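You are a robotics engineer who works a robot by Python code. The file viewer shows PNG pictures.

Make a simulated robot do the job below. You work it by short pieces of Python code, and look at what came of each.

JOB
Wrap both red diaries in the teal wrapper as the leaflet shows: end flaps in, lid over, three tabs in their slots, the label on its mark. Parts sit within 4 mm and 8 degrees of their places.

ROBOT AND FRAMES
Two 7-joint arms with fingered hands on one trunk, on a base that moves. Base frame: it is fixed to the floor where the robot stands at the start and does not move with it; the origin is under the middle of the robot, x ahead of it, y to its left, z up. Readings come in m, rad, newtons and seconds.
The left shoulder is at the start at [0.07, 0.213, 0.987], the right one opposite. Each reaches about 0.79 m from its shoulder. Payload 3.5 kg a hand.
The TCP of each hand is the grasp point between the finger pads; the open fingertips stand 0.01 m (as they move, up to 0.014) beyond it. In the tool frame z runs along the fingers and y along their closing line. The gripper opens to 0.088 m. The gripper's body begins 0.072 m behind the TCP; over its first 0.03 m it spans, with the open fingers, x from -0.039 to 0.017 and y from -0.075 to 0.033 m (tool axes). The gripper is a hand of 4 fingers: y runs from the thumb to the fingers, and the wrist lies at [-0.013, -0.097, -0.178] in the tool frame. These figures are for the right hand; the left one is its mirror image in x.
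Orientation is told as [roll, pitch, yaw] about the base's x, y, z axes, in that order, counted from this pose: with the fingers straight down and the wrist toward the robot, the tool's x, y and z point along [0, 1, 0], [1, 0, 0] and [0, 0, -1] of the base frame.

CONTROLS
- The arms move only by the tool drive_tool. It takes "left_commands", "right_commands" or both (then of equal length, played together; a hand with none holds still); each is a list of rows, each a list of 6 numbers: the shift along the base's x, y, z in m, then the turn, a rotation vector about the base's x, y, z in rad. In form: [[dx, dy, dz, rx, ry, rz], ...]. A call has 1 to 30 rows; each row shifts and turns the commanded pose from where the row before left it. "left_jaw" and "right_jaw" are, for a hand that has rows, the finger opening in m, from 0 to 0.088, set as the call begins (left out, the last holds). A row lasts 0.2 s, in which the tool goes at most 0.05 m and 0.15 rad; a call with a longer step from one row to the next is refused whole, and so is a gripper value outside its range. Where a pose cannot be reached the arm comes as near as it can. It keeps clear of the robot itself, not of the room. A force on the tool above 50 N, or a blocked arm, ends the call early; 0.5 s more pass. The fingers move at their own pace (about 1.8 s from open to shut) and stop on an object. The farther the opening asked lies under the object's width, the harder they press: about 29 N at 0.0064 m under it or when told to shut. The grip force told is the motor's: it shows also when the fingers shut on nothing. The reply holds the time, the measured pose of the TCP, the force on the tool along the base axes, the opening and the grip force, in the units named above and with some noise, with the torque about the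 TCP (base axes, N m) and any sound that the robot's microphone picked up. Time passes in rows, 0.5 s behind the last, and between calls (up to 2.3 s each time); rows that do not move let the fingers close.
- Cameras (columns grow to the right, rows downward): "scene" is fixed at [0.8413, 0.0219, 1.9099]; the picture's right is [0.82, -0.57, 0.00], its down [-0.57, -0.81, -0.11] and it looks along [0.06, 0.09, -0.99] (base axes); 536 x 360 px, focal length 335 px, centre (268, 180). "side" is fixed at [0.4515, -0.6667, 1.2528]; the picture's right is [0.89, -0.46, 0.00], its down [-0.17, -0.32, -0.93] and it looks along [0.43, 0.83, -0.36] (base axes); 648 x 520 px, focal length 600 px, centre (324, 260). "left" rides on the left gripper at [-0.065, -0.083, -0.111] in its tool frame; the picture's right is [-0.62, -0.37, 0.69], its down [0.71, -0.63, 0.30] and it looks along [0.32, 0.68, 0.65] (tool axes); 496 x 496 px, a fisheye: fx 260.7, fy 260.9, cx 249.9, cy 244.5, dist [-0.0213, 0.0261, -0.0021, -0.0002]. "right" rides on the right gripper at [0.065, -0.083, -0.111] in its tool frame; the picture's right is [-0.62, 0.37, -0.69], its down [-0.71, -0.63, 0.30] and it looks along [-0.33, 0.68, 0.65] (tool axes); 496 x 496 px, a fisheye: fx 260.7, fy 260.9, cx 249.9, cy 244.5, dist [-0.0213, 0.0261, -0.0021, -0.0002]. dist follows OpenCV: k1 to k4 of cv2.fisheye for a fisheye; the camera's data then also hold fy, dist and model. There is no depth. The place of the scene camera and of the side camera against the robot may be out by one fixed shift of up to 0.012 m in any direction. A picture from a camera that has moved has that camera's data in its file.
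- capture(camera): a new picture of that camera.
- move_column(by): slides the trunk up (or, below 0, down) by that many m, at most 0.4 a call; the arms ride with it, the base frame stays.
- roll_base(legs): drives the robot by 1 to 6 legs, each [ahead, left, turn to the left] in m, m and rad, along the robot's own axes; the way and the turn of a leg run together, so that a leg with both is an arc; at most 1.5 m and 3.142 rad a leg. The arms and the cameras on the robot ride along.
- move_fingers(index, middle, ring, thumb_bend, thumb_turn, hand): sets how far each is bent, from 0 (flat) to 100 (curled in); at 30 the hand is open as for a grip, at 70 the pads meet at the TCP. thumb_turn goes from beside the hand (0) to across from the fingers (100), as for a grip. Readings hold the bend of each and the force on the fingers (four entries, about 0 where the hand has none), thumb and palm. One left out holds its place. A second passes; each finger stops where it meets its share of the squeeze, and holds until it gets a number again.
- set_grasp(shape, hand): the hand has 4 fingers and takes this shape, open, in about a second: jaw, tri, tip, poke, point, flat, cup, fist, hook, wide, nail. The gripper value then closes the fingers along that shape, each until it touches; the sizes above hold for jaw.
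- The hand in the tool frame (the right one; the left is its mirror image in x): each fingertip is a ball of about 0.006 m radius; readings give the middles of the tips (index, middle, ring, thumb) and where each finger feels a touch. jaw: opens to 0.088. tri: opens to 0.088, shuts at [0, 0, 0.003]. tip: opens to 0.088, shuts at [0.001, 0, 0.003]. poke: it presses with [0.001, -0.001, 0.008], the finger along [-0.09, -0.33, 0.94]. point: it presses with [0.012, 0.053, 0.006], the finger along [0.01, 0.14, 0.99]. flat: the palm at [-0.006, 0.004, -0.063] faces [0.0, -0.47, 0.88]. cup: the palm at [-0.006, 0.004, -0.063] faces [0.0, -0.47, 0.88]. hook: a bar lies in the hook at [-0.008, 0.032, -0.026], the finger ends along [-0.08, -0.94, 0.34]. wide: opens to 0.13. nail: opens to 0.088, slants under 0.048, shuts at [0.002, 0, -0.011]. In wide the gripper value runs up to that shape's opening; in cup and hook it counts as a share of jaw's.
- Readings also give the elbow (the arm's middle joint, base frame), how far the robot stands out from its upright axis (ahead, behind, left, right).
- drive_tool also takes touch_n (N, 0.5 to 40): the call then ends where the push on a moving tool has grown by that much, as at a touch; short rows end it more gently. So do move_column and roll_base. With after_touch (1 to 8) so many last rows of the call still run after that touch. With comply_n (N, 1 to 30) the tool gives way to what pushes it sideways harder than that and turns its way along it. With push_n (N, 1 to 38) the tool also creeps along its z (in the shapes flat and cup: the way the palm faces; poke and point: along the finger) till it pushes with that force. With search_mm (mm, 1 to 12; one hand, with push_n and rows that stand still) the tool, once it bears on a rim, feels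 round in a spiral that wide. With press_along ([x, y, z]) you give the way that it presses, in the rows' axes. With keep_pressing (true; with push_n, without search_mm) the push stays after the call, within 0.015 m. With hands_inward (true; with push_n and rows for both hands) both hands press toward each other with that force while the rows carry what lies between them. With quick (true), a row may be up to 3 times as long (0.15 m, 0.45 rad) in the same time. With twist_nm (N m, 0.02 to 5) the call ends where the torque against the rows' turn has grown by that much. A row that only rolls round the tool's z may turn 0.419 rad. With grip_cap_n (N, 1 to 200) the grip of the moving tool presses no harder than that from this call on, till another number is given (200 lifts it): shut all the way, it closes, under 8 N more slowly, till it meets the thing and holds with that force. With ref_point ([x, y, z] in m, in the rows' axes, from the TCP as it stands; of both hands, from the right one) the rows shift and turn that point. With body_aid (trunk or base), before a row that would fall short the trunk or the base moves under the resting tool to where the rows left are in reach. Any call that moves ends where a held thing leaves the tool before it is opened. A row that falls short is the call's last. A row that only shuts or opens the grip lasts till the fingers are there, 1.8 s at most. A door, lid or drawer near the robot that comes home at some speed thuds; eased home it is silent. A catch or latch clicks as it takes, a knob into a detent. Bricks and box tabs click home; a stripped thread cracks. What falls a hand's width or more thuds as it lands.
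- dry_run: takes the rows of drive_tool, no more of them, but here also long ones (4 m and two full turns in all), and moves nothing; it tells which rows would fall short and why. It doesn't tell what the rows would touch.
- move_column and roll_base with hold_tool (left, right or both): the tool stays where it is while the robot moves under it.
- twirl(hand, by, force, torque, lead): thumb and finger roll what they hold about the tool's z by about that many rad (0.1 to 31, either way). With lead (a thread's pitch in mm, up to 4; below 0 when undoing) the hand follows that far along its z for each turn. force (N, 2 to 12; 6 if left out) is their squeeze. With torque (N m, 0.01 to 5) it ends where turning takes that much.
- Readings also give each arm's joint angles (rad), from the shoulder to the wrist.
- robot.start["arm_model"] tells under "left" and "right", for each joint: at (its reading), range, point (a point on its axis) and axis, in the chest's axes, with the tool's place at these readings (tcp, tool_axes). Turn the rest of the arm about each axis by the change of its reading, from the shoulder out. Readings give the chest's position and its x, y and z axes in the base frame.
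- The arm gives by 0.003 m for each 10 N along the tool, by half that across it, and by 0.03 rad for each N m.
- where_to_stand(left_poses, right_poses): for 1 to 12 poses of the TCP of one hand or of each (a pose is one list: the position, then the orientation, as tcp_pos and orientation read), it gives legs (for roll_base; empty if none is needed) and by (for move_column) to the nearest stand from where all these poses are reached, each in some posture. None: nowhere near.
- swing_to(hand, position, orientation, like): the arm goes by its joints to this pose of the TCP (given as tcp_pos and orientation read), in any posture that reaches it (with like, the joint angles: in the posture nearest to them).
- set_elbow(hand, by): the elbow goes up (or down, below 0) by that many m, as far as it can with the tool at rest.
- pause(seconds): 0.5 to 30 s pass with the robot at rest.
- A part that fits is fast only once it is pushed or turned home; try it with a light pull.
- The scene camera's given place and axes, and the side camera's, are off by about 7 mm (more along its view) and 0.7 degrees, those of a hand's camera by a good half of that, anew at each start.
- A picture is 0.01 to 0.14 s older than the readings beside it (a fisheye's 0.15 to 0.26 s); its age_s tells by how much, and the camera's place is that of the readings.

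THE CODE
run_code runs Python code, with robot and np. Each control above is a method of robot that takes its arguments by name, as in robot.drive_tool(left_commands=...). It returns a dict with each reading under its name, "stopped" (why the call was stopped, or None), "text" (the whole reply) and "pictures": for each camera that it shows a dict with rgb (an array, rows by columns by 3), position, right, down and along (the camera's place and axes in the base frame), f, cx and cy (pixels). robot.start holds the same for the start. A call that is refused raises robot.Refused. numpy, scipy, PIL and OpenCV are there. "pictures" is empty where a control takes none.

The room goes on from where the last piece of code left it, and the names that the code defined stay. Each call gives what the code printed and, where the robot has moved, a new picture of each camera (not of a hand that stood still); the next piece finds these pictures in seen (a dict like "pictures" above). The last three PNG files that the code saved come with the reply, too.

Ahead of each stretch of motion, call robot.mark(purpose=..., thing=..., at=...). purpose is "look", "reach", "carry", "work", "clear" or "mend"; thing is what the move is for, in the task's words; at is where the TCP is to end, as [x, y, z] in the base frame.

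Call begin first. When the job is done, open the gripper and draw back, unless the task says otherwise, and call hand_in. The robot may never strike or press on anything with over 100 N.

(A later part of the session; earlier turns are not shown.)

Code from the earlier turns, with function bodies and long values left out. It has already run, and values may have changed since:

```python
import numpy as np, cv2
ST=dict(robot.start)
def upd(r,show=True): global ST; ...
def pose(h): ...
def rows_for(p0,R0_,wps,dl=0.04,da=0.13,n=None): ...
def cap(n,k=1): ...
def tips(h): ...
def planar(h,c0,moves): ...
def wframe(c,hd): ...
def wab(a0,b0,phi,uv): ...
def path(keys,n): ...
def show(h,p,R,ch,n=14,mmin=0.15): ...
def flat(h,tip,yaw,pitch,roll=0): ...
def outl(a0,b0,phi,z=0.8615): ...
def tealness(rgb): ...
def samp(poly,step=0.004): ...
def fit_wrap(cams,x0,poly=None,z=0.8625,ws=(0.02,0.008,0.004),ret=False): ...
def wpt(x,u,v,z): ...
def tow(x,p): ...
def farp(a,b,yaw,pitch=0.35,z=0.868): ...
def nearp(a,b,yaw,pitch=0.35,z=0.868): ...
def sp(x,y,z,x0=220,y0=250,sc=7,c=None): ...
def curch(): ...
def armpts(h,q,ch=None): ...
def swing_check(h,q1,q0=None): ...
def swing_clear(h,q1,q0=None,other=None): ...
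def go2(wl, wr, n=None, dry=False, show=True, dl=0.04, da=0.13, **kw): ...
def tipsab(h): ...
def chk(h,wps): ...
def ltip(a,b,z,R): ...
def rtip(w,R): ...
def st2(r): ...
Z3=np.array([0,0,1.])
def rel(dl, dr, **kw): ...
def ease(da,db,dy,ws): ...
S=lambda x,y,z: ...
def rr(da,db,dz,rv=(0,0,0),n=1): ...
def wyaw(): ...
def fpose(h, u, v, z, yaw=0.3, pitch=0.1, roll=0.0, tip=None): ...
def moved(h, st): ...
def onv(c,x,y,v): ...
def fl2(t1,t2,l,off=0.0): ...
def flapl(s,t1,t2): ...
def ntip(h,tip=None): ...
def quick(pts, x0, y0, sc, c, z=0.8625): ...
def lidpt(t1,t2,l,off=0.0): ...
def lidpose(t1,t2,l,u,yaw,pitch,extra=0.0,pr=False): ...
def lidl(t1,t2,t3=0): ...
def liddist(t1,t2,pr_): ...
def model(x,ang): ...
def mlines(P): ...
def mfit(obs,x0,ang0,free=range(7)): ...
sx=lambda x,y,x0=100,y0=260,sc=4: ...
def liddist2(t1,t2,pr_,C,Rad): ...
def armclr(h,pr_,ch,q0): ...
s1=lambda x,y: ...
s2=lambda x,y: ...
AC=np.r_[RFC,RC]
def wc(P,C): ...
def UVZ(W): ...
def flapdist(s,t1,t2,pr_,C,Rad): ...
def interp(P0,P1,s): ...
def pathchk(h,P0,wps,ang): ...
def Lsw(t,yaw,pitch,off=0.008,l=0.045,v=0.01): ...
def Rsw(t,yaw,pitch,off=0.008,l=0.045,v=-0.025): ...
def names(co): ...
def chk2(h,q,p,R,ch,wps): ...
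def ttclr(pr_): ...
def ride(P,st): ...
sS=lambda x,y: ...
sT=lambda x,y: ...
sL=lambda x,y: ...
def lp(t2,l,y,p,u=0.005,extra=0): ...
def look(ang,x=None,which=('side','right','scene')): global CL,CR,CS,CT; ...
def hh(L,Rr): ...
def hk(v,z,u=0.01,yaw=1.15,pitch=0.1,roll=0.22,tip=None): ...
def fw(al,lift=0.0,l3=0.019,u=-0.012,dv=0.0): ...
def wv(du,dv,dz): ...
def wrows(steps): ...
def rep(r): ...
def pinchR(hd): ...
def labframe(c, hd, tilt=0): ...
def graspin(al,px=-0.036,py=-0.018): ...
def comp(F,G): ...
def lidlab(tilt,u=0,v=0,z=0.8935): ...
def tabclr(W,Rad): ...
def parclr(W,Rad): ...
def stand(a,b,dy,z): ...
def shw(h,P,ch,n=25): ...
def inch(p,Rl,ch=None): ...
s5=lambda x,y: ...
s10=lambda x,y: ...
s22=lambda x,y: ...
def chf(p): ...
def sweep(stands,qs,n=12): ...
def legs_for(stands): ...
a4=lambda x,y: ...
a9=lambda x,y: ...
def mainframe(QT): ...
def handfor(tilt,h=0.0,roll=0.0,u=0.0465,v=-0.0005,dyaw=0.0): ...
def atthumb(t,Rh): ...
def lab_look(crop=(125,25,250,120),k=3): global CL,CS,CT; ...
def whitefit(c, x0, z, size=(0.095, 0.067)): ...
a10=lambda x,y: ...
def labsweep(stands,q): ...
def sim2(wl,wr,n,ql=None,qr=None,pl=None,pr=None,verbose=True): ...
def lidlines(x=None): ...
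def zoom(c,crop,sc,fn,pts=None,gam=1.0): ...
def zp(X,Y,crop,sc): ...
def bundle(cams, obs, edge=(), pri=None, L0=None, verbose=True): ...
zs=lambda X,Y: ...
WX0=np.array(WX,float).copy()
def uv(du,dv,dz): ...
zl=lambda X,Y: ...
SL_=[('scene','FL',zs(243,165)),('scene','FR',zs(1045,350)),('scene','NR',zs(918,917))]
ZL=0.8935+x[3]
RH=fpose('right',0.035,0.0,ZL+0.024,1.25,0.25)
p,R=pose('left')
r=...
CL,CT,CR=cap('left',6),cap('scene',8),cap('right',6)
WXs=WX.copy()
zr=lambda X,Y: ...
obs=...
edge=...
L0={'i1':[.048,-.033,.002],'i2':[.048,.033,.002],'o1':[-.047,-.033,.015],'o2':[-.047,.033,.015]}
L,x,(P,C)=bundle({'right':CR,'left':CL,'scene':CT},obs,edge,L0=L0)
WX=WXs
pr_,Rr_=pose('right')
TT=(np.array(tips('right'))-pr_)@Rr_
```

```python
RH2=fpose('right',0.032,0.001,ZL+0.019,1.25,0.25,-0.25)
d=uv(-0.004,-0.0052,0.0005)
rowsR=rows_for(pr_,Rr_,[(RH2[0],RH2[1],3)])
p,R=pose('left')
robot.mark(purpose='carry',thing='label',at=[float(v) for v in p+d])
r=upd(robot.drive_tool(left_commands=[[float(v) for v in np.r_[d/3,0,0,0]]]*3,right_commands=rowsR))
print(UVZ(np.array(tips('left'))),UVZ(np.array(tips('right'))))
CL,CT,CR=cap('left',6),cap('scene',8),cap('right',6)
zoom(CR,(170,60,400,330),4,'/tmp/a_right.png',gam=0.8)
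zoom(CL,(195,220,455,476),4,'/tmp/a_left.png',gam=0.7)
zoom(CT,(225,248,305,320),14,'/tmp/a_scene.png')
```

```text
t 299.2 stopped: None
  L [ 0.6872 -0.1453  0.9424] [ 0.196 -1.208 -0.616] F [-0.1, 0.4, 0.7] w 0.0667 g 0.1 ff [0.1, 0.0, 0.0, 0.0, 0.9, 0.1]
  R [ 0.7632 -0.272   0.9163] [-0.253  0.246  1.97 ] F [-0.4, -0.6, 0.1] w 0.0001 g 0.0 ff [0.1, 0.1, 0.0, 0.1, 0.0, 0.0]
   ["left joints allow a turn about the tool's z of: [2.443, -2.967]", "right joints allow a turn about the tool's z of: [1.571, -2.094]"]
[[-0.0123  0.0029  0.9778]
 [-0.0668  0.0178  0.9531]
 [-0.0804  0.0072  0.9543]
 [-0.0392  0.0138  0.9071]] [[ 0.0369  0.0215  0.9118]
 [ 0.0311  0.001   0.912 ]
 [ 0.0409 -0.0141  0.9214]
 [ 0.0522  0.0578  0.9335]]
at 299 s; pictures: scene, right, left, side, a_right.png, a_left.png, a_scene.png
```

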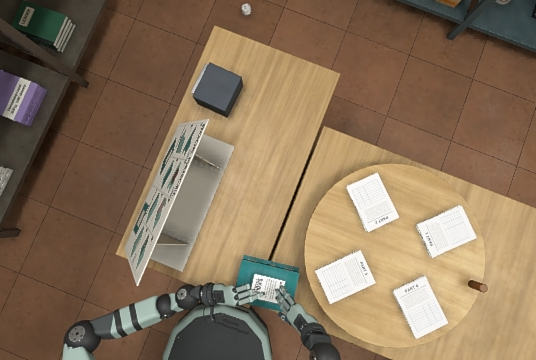

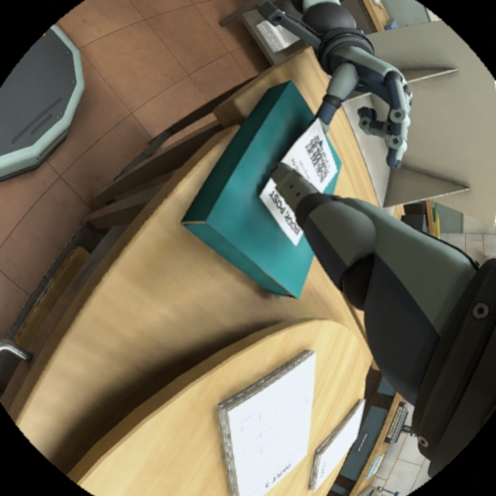

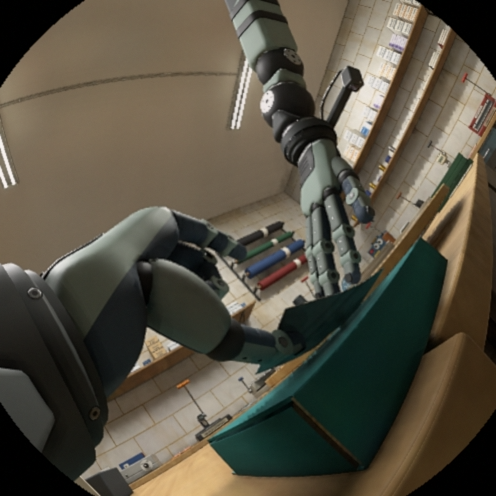

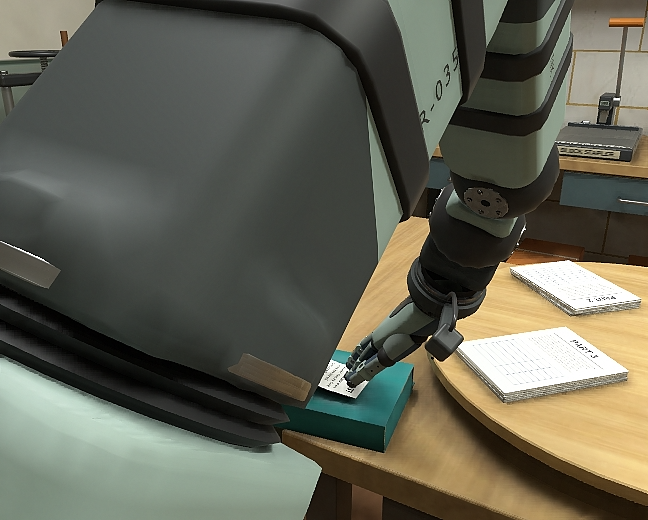

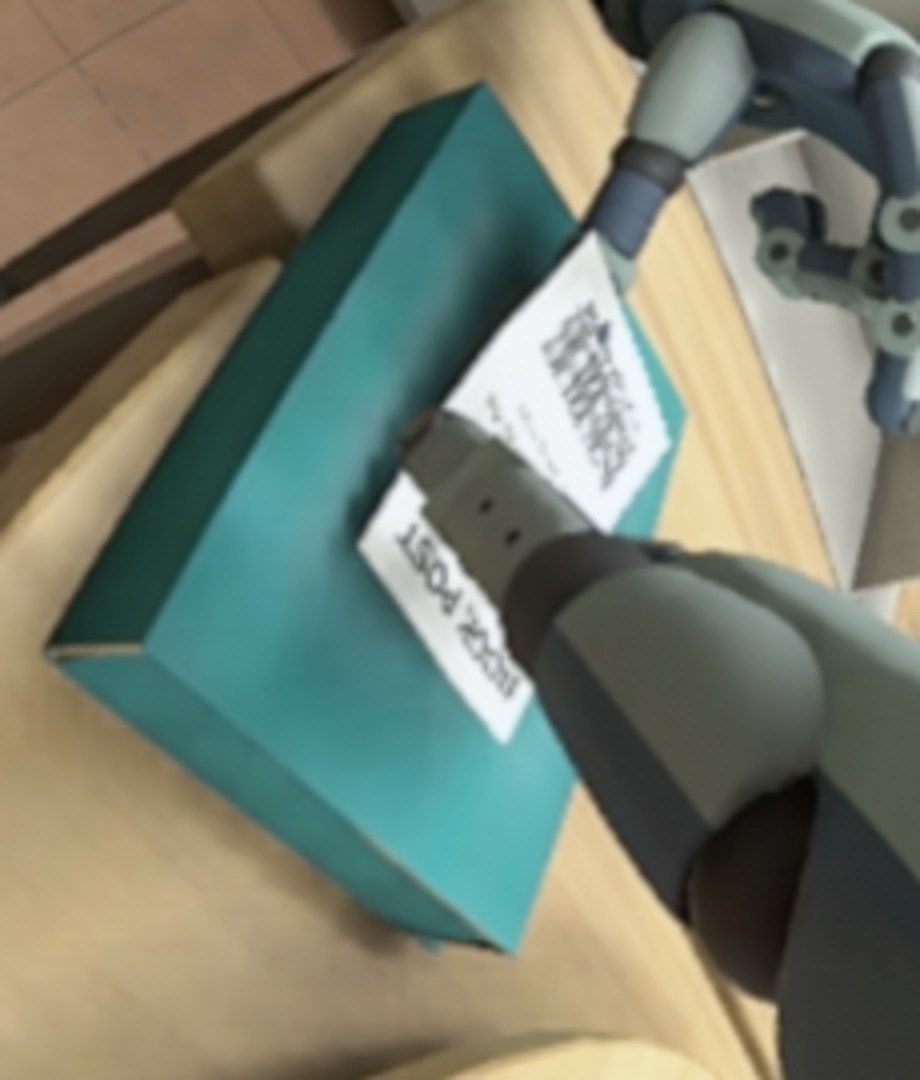

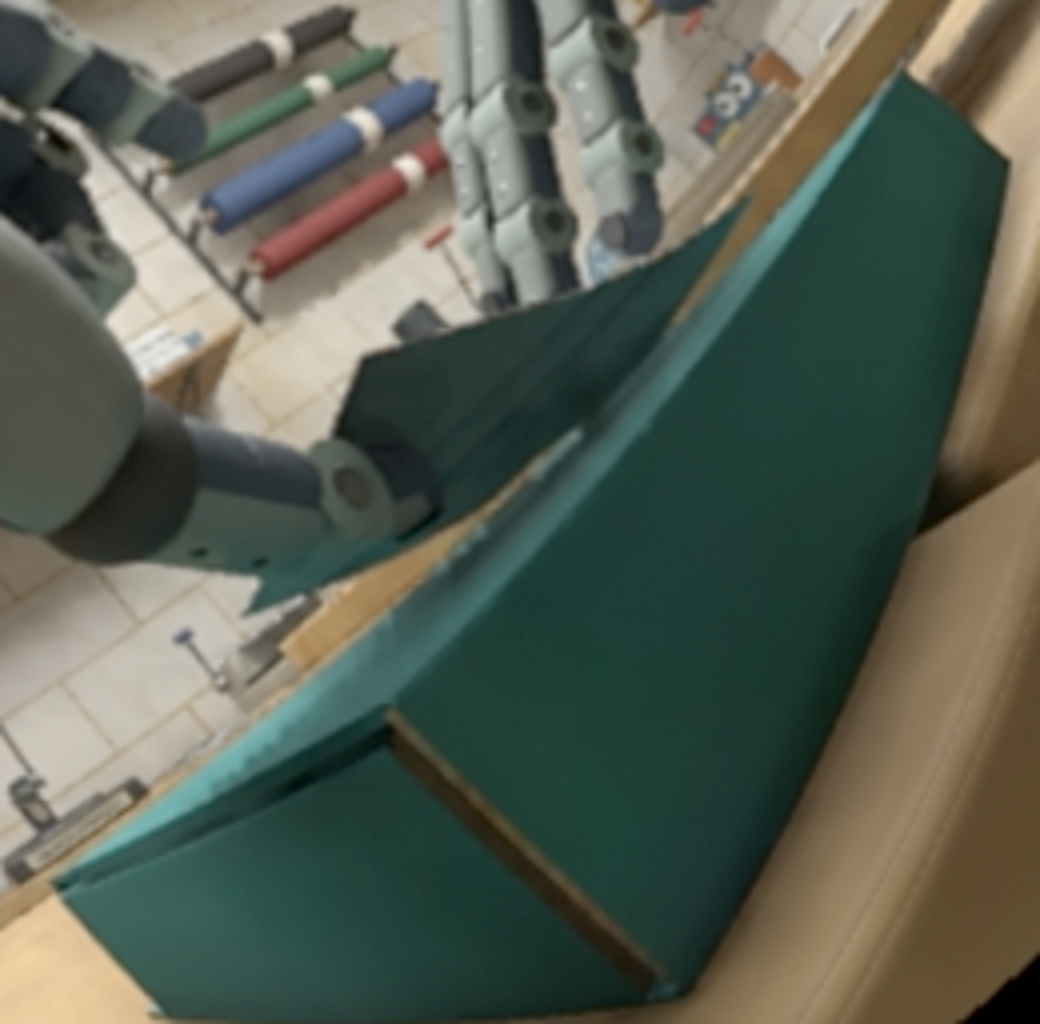

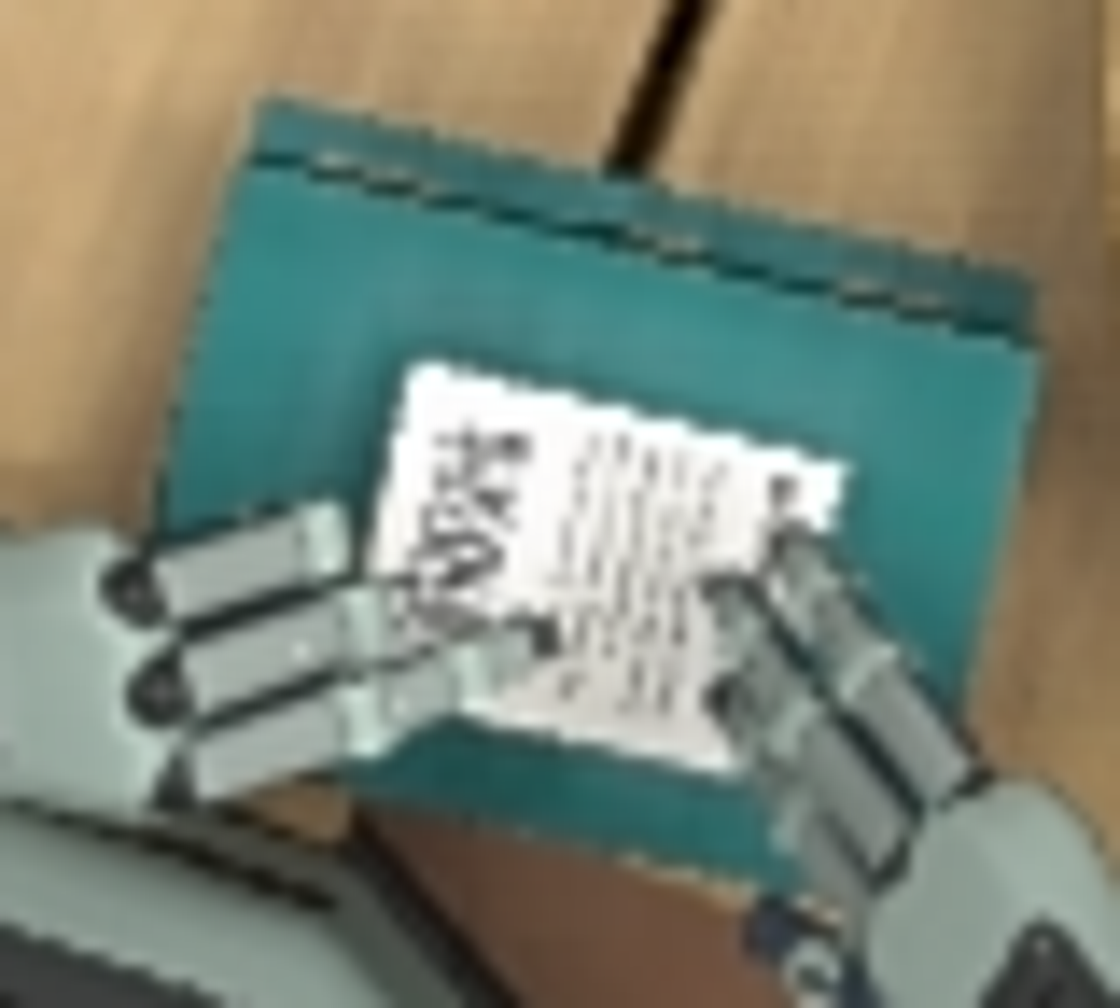

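```python
WXs=WX.copy();WX=WX0.copy()
zr=lambda X,Y:zp(X,Y,(170,60),4)
obs=[('right','NL',zr(484,80)),('right','NR',zr(145,650)),('right','FL',zr(688,413)),('right','FR',zr(516,953))]+SL_[:2]+[('right','i2',zr(357,543)),('right','i1',zr(504,746)),('right','o2',zr(593,230)),('right','o1',zr(670,443)),
('left','NR',zl(903,68)),('left','NL',zl(392,705)),('left','FL',zl(54,882)),('left','i2',zl(753,195)),('left','o2',zl(364,358)),('left','o1',zl(245,615)),
('scene','i1',zs(848,465)),('scene','o1',zs(412,360))]
edge=[('scene',('NL','FL'),zs(158,500)),('scene',('NL','NR'),zs(620,848)),('scene',('i2','o2'),zs(650,757))]
L,x,(P,C)=bundle({'right':CR,'left':CL,'scene':CT},obs,edge,L0=L0)
print('width',np.linalg.norm(L['i1']-L['i2']),np.linalg.norm(L['o1']-L['o2']),'len',np.linalg.norm(L['i1']-L['o1']),np.linalg.norm(L['i2']-L['o2']))
WX=WXs
print({k:v for k,v in ST.items() if k.startswith('left') and k!='left_arm_model'})
CS=cap('side',3);zoom(CS,(290,330,430,460),8,'/tmp/a_side.png')
zoom(CL,(240,255,400,400),7,'/tmp/a_left.png',gam=0.5)
```

```text
cost 12.1 lid [ 3.   0.2  2.8 -3.1  0.1 -0.5]
right [ 1.1  0.7  0.  -3.6 -3.3  3. ]
left [-1.2 -3.  -0.3 -4.2  2.5  6.7]
scene [ 0.2 -0.2  0.3  1.2  1.2  0.9]
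i1 [ 51.8 -27.9   1.2] +- [0.8 1.  1. ] start [ 48. -33.   2.]
i2 [48.7 36.9  7.1] +- [0.6 0.5 0.5] start [48. 33.  2.]
o1 [-41.8 -31.3  16.9] +- [0.5 0.7 0.4] start [-47. -33.  15.]
o2 [-43.2  33.5  27.4] +- [0.6 0.6 0.4] start [-47.  33.  15.]
[ 0.2  0.1 -0.4 -0.5 -0.5 -0.3 -0.6  0.7 -0.2 -0.8 -0.4  0.2  1.6  0.  -0.   0.3 -0.3  0.  -0.3 -0.1 -0.7  0.8 -0.1 -0.4 -0.3  0.3  1.8 -0.2 -0.1 -0.1 -0.4
  0.1 -0.7  0.2  0.8  0.3  0.5  0.9  0.9]
width 0.06517395446189059 0.06567203321705073 len 0.09491324719591718 0.09413117510187954
{'left_tcp_pos': [0.6872, -0.1453, 0.9424], 'left_orientation': [0.196, -1.208, -0.616], 'left_contact_force': [-0.1, 0.4, 0.7], 'left_wrist_torque': [-0.01, -0.01, -0.03], 'left_width': 0.0667, 'left_gripper_force': 0.1, 'left_shape': 'tip', 'left_bend': [39.0, 93.0, 95.0, 40.0, 98.0], 'left_finger forces': [0.1, 0.0, 0.0, 0.0, 0.9, 0.1], 'left_fingertips': [[-0.0003, 0.0394, 0.004], [0.0065, -0.0038, -0.0396], [0.0217, -0.0065, -0.0472], [-0.0043, -0.0369, 0.0014]], 'left_joint angles': [0.887, 0.661, 1.74, 1.684, -0.4, -0.286, -2.15], 'left_elbow': [0.2363, 0.0273, 0.9627], "left joints allow a turn about the tool's z of": [2.443, -2.967], 'left_mean force': [0.13, 0.03, -0.08], 'left_touch': [None, None, None, [-0.004, -0.0329, 0.0021]], 'left_still pressing with': 7}
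at 299 s; pictures: a_side.png, a_left.png
```

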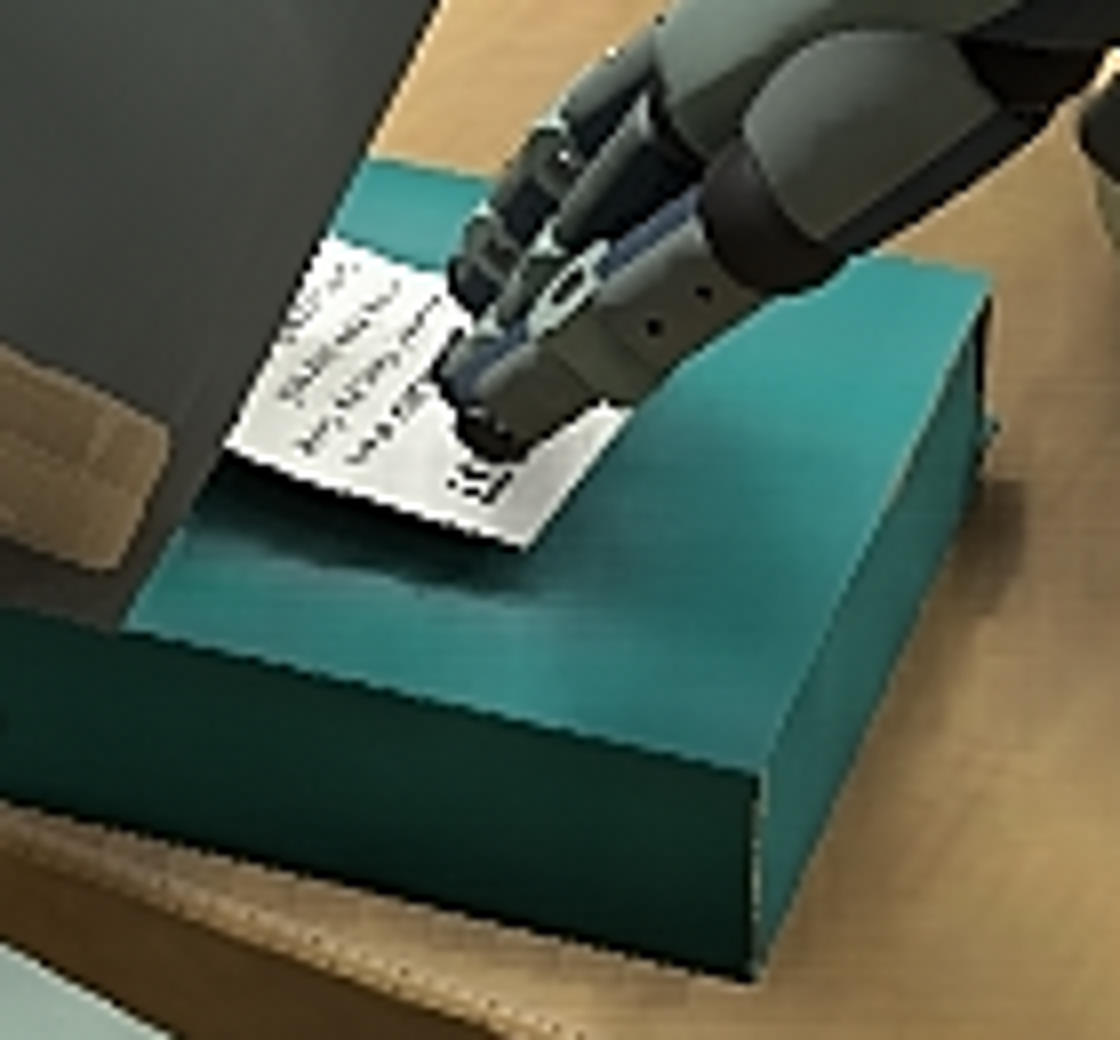

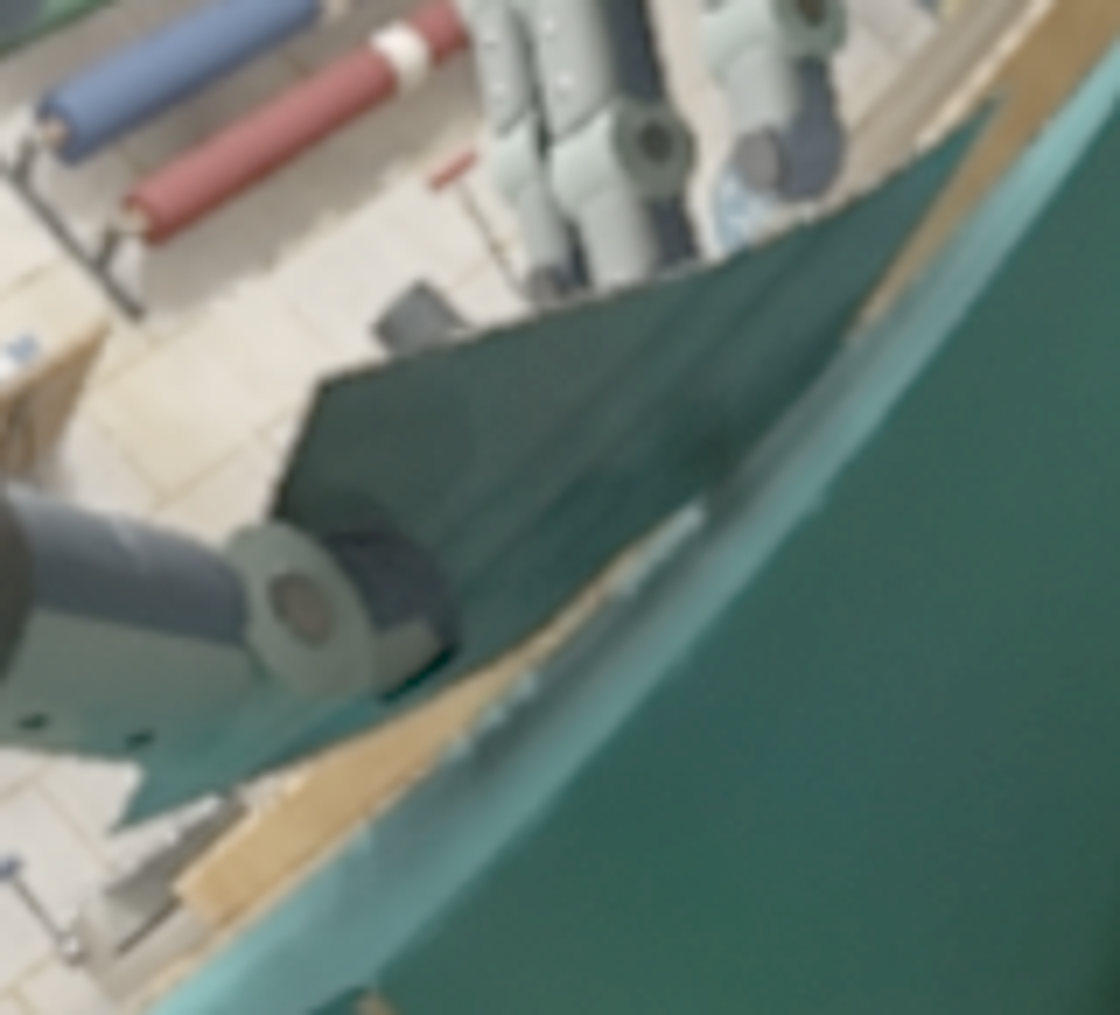

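```python
d=uv(-0.002,-0.0038,0.0)
p,R=pose('left')
robot.mark(purpose='mend',thing='label',at=[float(v) for v in p+d])
r=upd(robot.drive_tool(left_commands=[[float(v) for v in np.r_[d/2,0,0,0]]]*2+[[0]*6]*3))
print(UVZ(np.array(tips('left'))),ST['left_fingertips'][3],ST['left_touch'],ST['left_mean force'])
CL,CT,CR,CS=cap('left',6),cap('scene',8),cap('right',6),cap('side',3)
zoom(CR,(170,60,400,330),4,'/tmp/a_right.png',gam=0.8)
zoom(CL,(195,220,455,476),4,'/tmp/a_left.png',gam=0.7)
zoom(CT,(225,248,305,320),14,'/tmp/a_scene.png')
```

```text
t 300.4 stopped: None
  L [ 0.6891 -0.1423  0.9428] [ 0.196 -1.209 -0.615] F [-0.5, -0.8, -0.5] w 0.0673 g 0.1 ff [0.1, 0.0, 0.1, 0.0, 0.9, 0.0]
  R [ 0.7633 -0.2718  0.9161] [-0.251  0.246  1.97 ] F [0.6, -0.1, 0.1] w 0.0001 g 0.0 ff [0.0, 0.0, 0.0, 0.0, 0.1, 0.1]
   ["left joints allow a turn about the tool's z of: [2.443, -2.967]"]
[[-0.0133 -0.0006  0.9782]
 [-0.0678  0.0144  0.9534]
 [-0.0814  0.0038  0.9546]
 [-0.0414  0.0084  0.9047]] [-0.0021, -0.0398, 0.0021] [None, None, None, [-0.0017, -0.0341, 0.0021]] [0.42, -0.26, -0.03]
at 300 s; pictures: scene, left, side, a_right.png, a_left.png, a_scene.png
```

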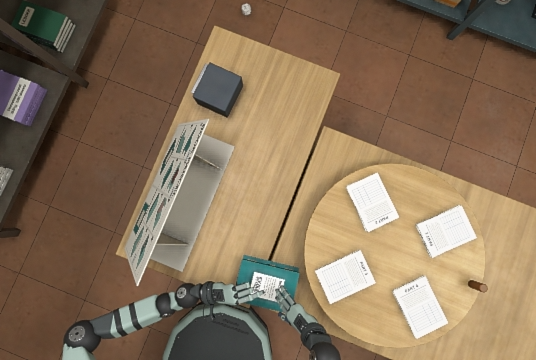

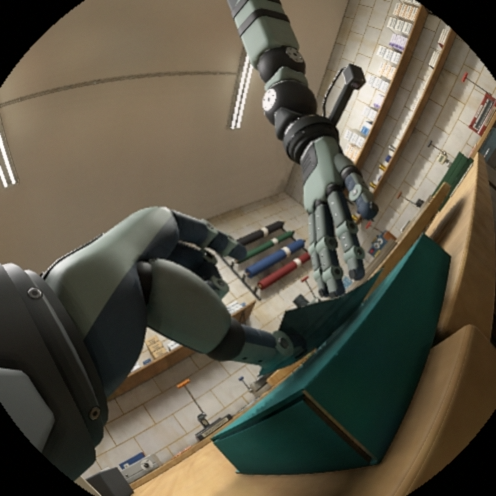

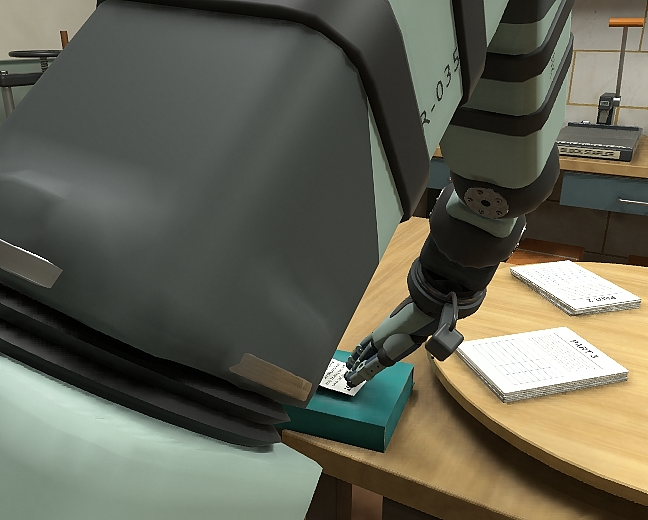

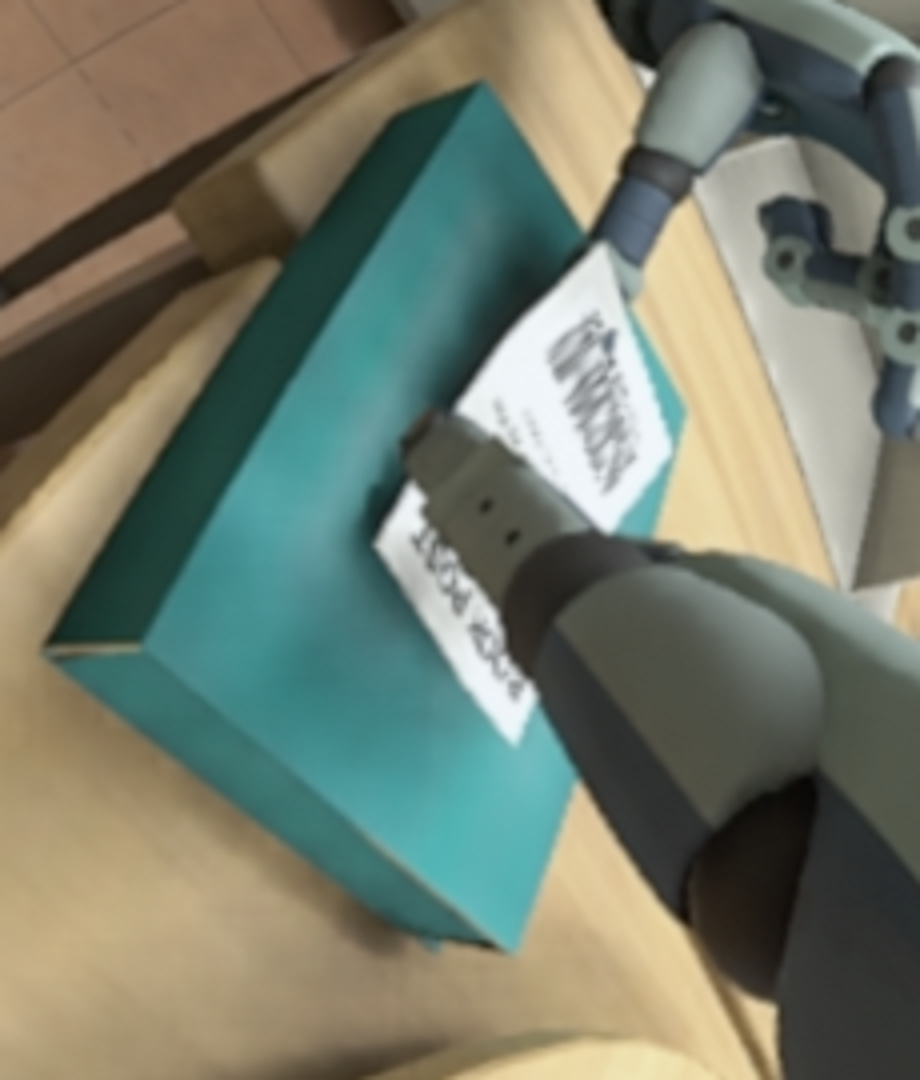

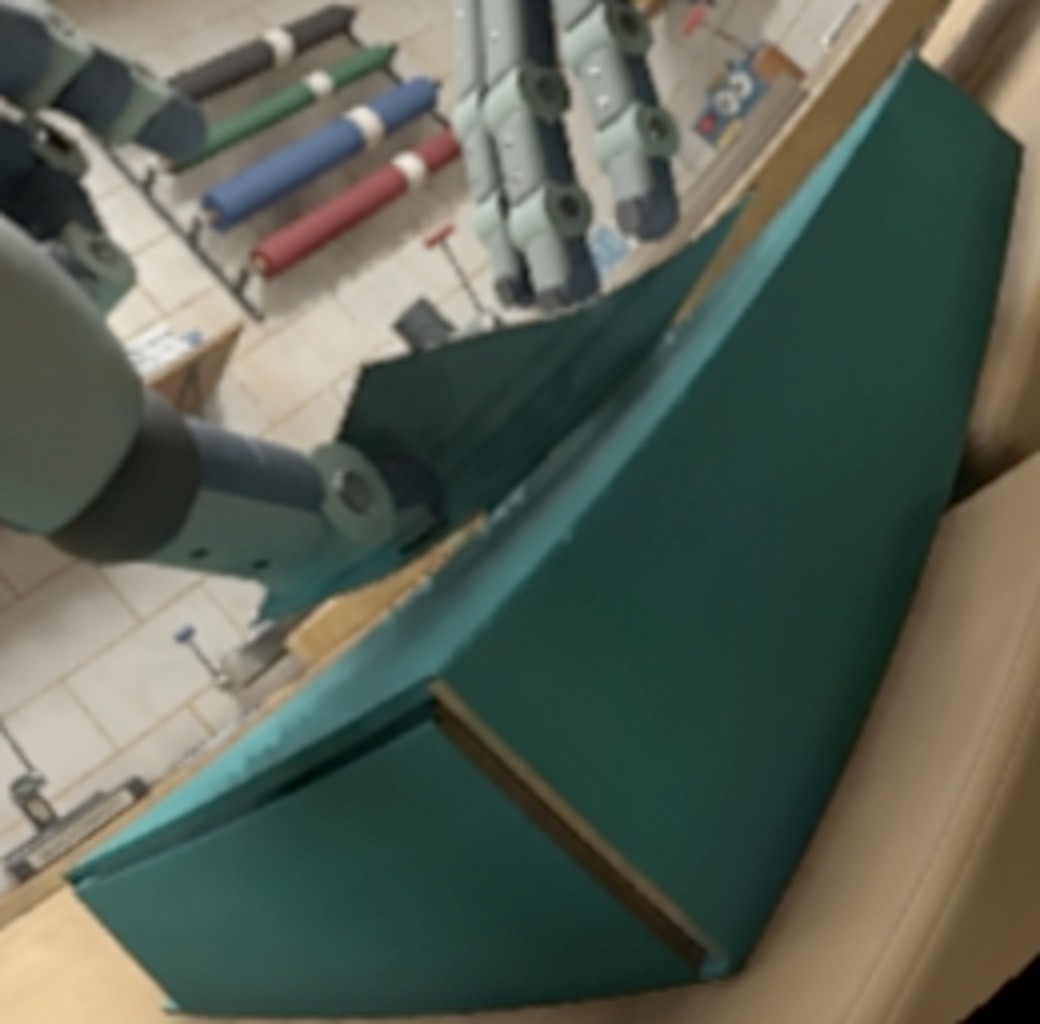

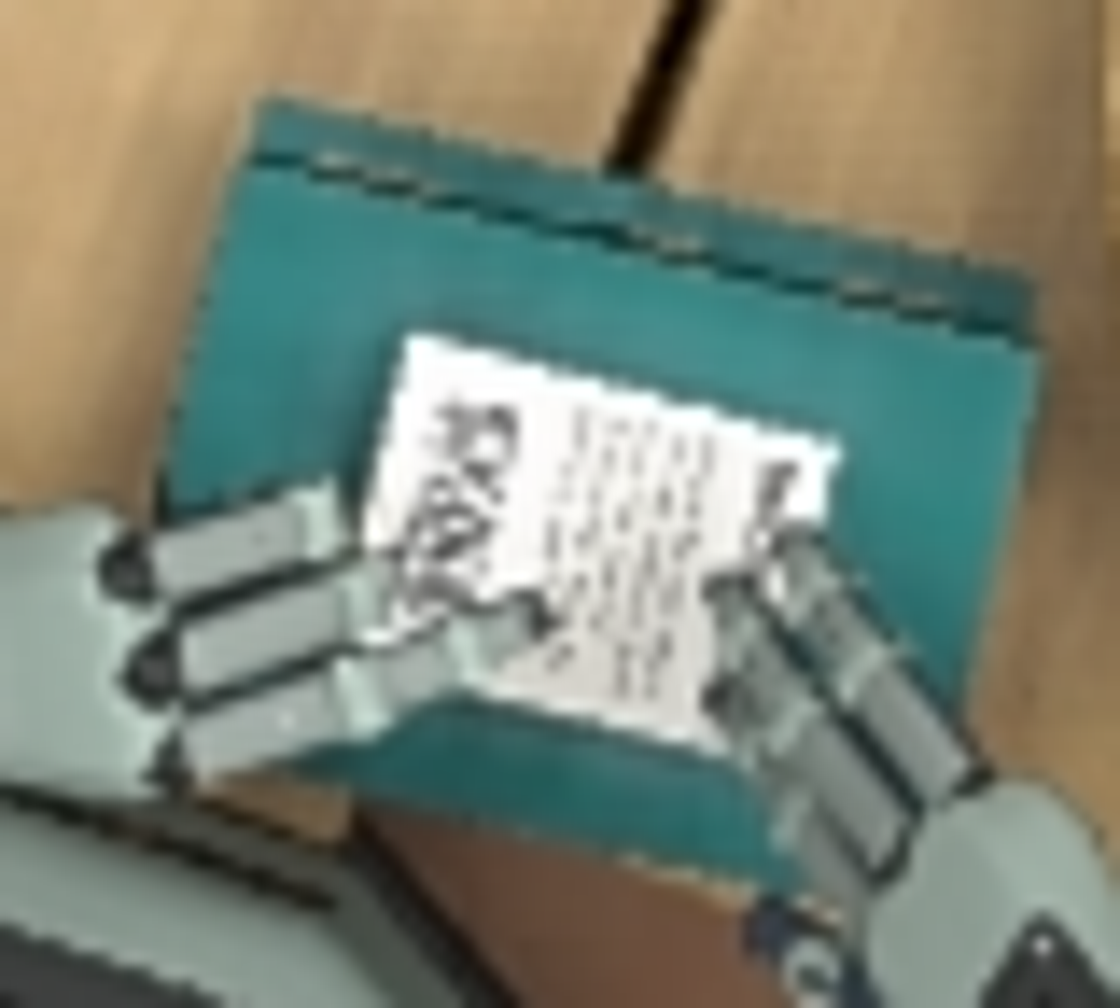

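```python
WXs=WX.copy();WX=WX0.copy()
RLID=[('right','NL',zr(484,80)),('right','NR',zr(145,650)),('right','FL',zr(688,413)),('right','FR',zr(516,953))]
obs=RLID+SL_[:2]+[('right','i2',zr(371,545)),('right','i1',zr(516,746)),('right','o2',zr(606,240)),('right','o1',zr(673,452)),
('left','NR',zl(917,54)),('left','NL',zl(435,677)),('left','FL',zl(66,875)),('left','i2',zl(753,192)),('left','o2',zl(363,366)),('left','o1',zl(256,622)),
('scene','i1',zs(841,442)),('scene','o1',zs(410,335))]
edge=[('scene',('NL','FL'),zs(162,470)),('scene',('NL','NR'),zs(620,848)),('scene',('i2','o2'),zs(620,727))]
L,x,(P,C)=bundle({'right':CR,'left':CL,'scene':CT},obs,edge,L0=L0)
def labrep(L):
    e=(L['i1']+L['i2'])/2;o=(L['o1']+L['o2'])/2
    print('free edge',(e*1000).round(1),'held edge',(o*1000).round(1),'yaw long %.1f'%np.degrees(np.arctan2((e-o)[1],(e-o)[0])),'yaw free %.1f'%np.degrees(np.arctan2(L['i1'][0]-L['i2'][0],L['i2'][1]-L['i1'][1])),'yaw held %.1f'%np.degrees(np.arctan2(L['o1'][0]-L['o2'][0],L['o2'][1]-L['o1'][1])))
    print('width',np.linalg.norm(L['i1']-L['i2']).round(4),np.linalg.norm(L['o1']-L['o2']).round(4),'len',np.linalg.norm(L['i1']-L['o1']).round(4),np.linalg.norm(L['i2']-L['o2']).round(4))
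labrep(L)
WX=WXs
```

```text
cost 15.6 lid [ 2.5 -0.1  2.9 -3.2  0.2 -0.6]
right [ 0.8  0.9 -0.1 -3.5 -3.9  2.2]
left [-1.9 -2.8 -0.3 -3.7  1.2  4.7]
scene [ 0.3 -0.   0.3  0.4  1.4  0.6]
i1 [ 49.5 -31.9   1.1] +- [0.8 1.1 1. ] start [ 48. -33.   2.]
i2 [46.9 33.7  7.6] +- [0.6 0.5 0.5] start [48. 33.  2.]
o1 [-42.7 -35.6  15.2] +- [0.5 0.7 0.4] start [-47. -33.  15.]
o2 [-45.   28.8  27.3] +- [0.6 0.6 0.4] start [-47.  33.  15.]
[ 0.5 -0.2 -0.6 -0.6 -0.2 -0.6 -0.5  0.8 -0.5 -1.1 -0.5 -0.   2.2  0.1 -0.   0.4 -0.9  0.3 -0.8 -0.  -1.1  0.7 -0.1 -0.3  0.1  0.3  2.3 -0.1 -0.5 -0.2 -0.7
  0.  -0.8  0.2  1.2  0.4  0.8  0.5  0.3]
free edge [48.2  0.9  4.4] held edge [-43.9  -3.4  21.2] yaw long 2.7 yaw free 2.2 yaw held 2.1
width 0.066 0.0655 len 0.0933 0.0942
at 300 s; pictures: none, as the robot has not moved
```

```python
pr_,Rr_=pose('right')
robot.mark(purpose='work',thing='label',at=[float(v) for v in pr_-0.017*Z3])
r=upd(robot.drive_tool(right_commands=[[0,0,-0.004,0,0,0],[0,0,-0.003,0,0,0]]+[[0]*6]*5,push_n=4,press_along=[0,0,-1],keep_pressing=True))
print(r['text'][:600])
print(UVZ(np.array(tips('right'))),UVZ(np.array(tips('left')))[3],ST['right_mean force'])
CL,CT,CR,CS=cap('left',6),cap('scene',8),cap('right',6),cap('side',3)
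zoom(CR,(170,60,400,330),4,'/tmp/a_right.png',gam=0.8)
zoom(CL,(195,220,455,476),4,'/tmp/a_left.png',gam=0.7)
zoom(CT,(225,248,305,320),14,'/tmp/a_scene.png')
```

```text
t 302.4 stopped: None
  L [ 0.6891 -0.1424  0.9427] [ 0.196 -1.209 -0.616] F [0.1, 0.2, 0.2] w 0.0673 g 0.1 ff [0.1, 0.1, 0.1, 0.1, 0.9, 0.1]
  R [ 0.7637 -0.2702  0.9001] [-0.252  0.237  1.968] F [1.0, -0.5, 0.7] w 0.0001 g 0.1 ff [0.1, 1.7, 0.1, 0.0, 0.0, 0.1]
   ["right joints allow a turn about the tool's z of: [1.745, -1.92]"]
t: 302.4
left_tcp_pos: [0.6891, -0.1424, 0.9427]
left_orientation: [0.196, -1.209, -0.616]
left_contact_force: [0.1, 0.2, 0.2]
left_mean force: [0.28, 0.2, -0.08]
left_wrist_torque: [0.0, 0.0, 0.02]
left_width: 0.0673
left_gripper_force: 0.1
left_shape: tip
left_bend: [39.0, 93.0, 95.0, 40.0, 98.0]
left_finger forces: [0.1, 0.1, 0.1, 0.1, 0.9, 0.1]
left_fingertips: [[-0.0003, 0.0394, 0.004], [0.0065, -0.0038, -0.0396], [0.0217, -0.0065, -0.0472], [-0.0031, -0.0403, 0.0015]]
left_touch: [-, -, -, [-0.0042, -0.0343, 0.0026]]
left_joint angles: [0.892, 0.661, 1.742, 1.672, -0.398, -0.295, -2.142]
[[ 0.0318  0.0202  0.8989]
 [ 0.0298 -0.0022  0.8973]
 [ 0.04   -0.0159  0.906 ]
 [ 0.0513  0.0561  0.9178]] [-0.0416  0.0096  0.9043] [0.22, -0.35, 1.42]
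at 302 s; pictures: scene, right, side, a_right.png, a_left.png, a_scene.png
```

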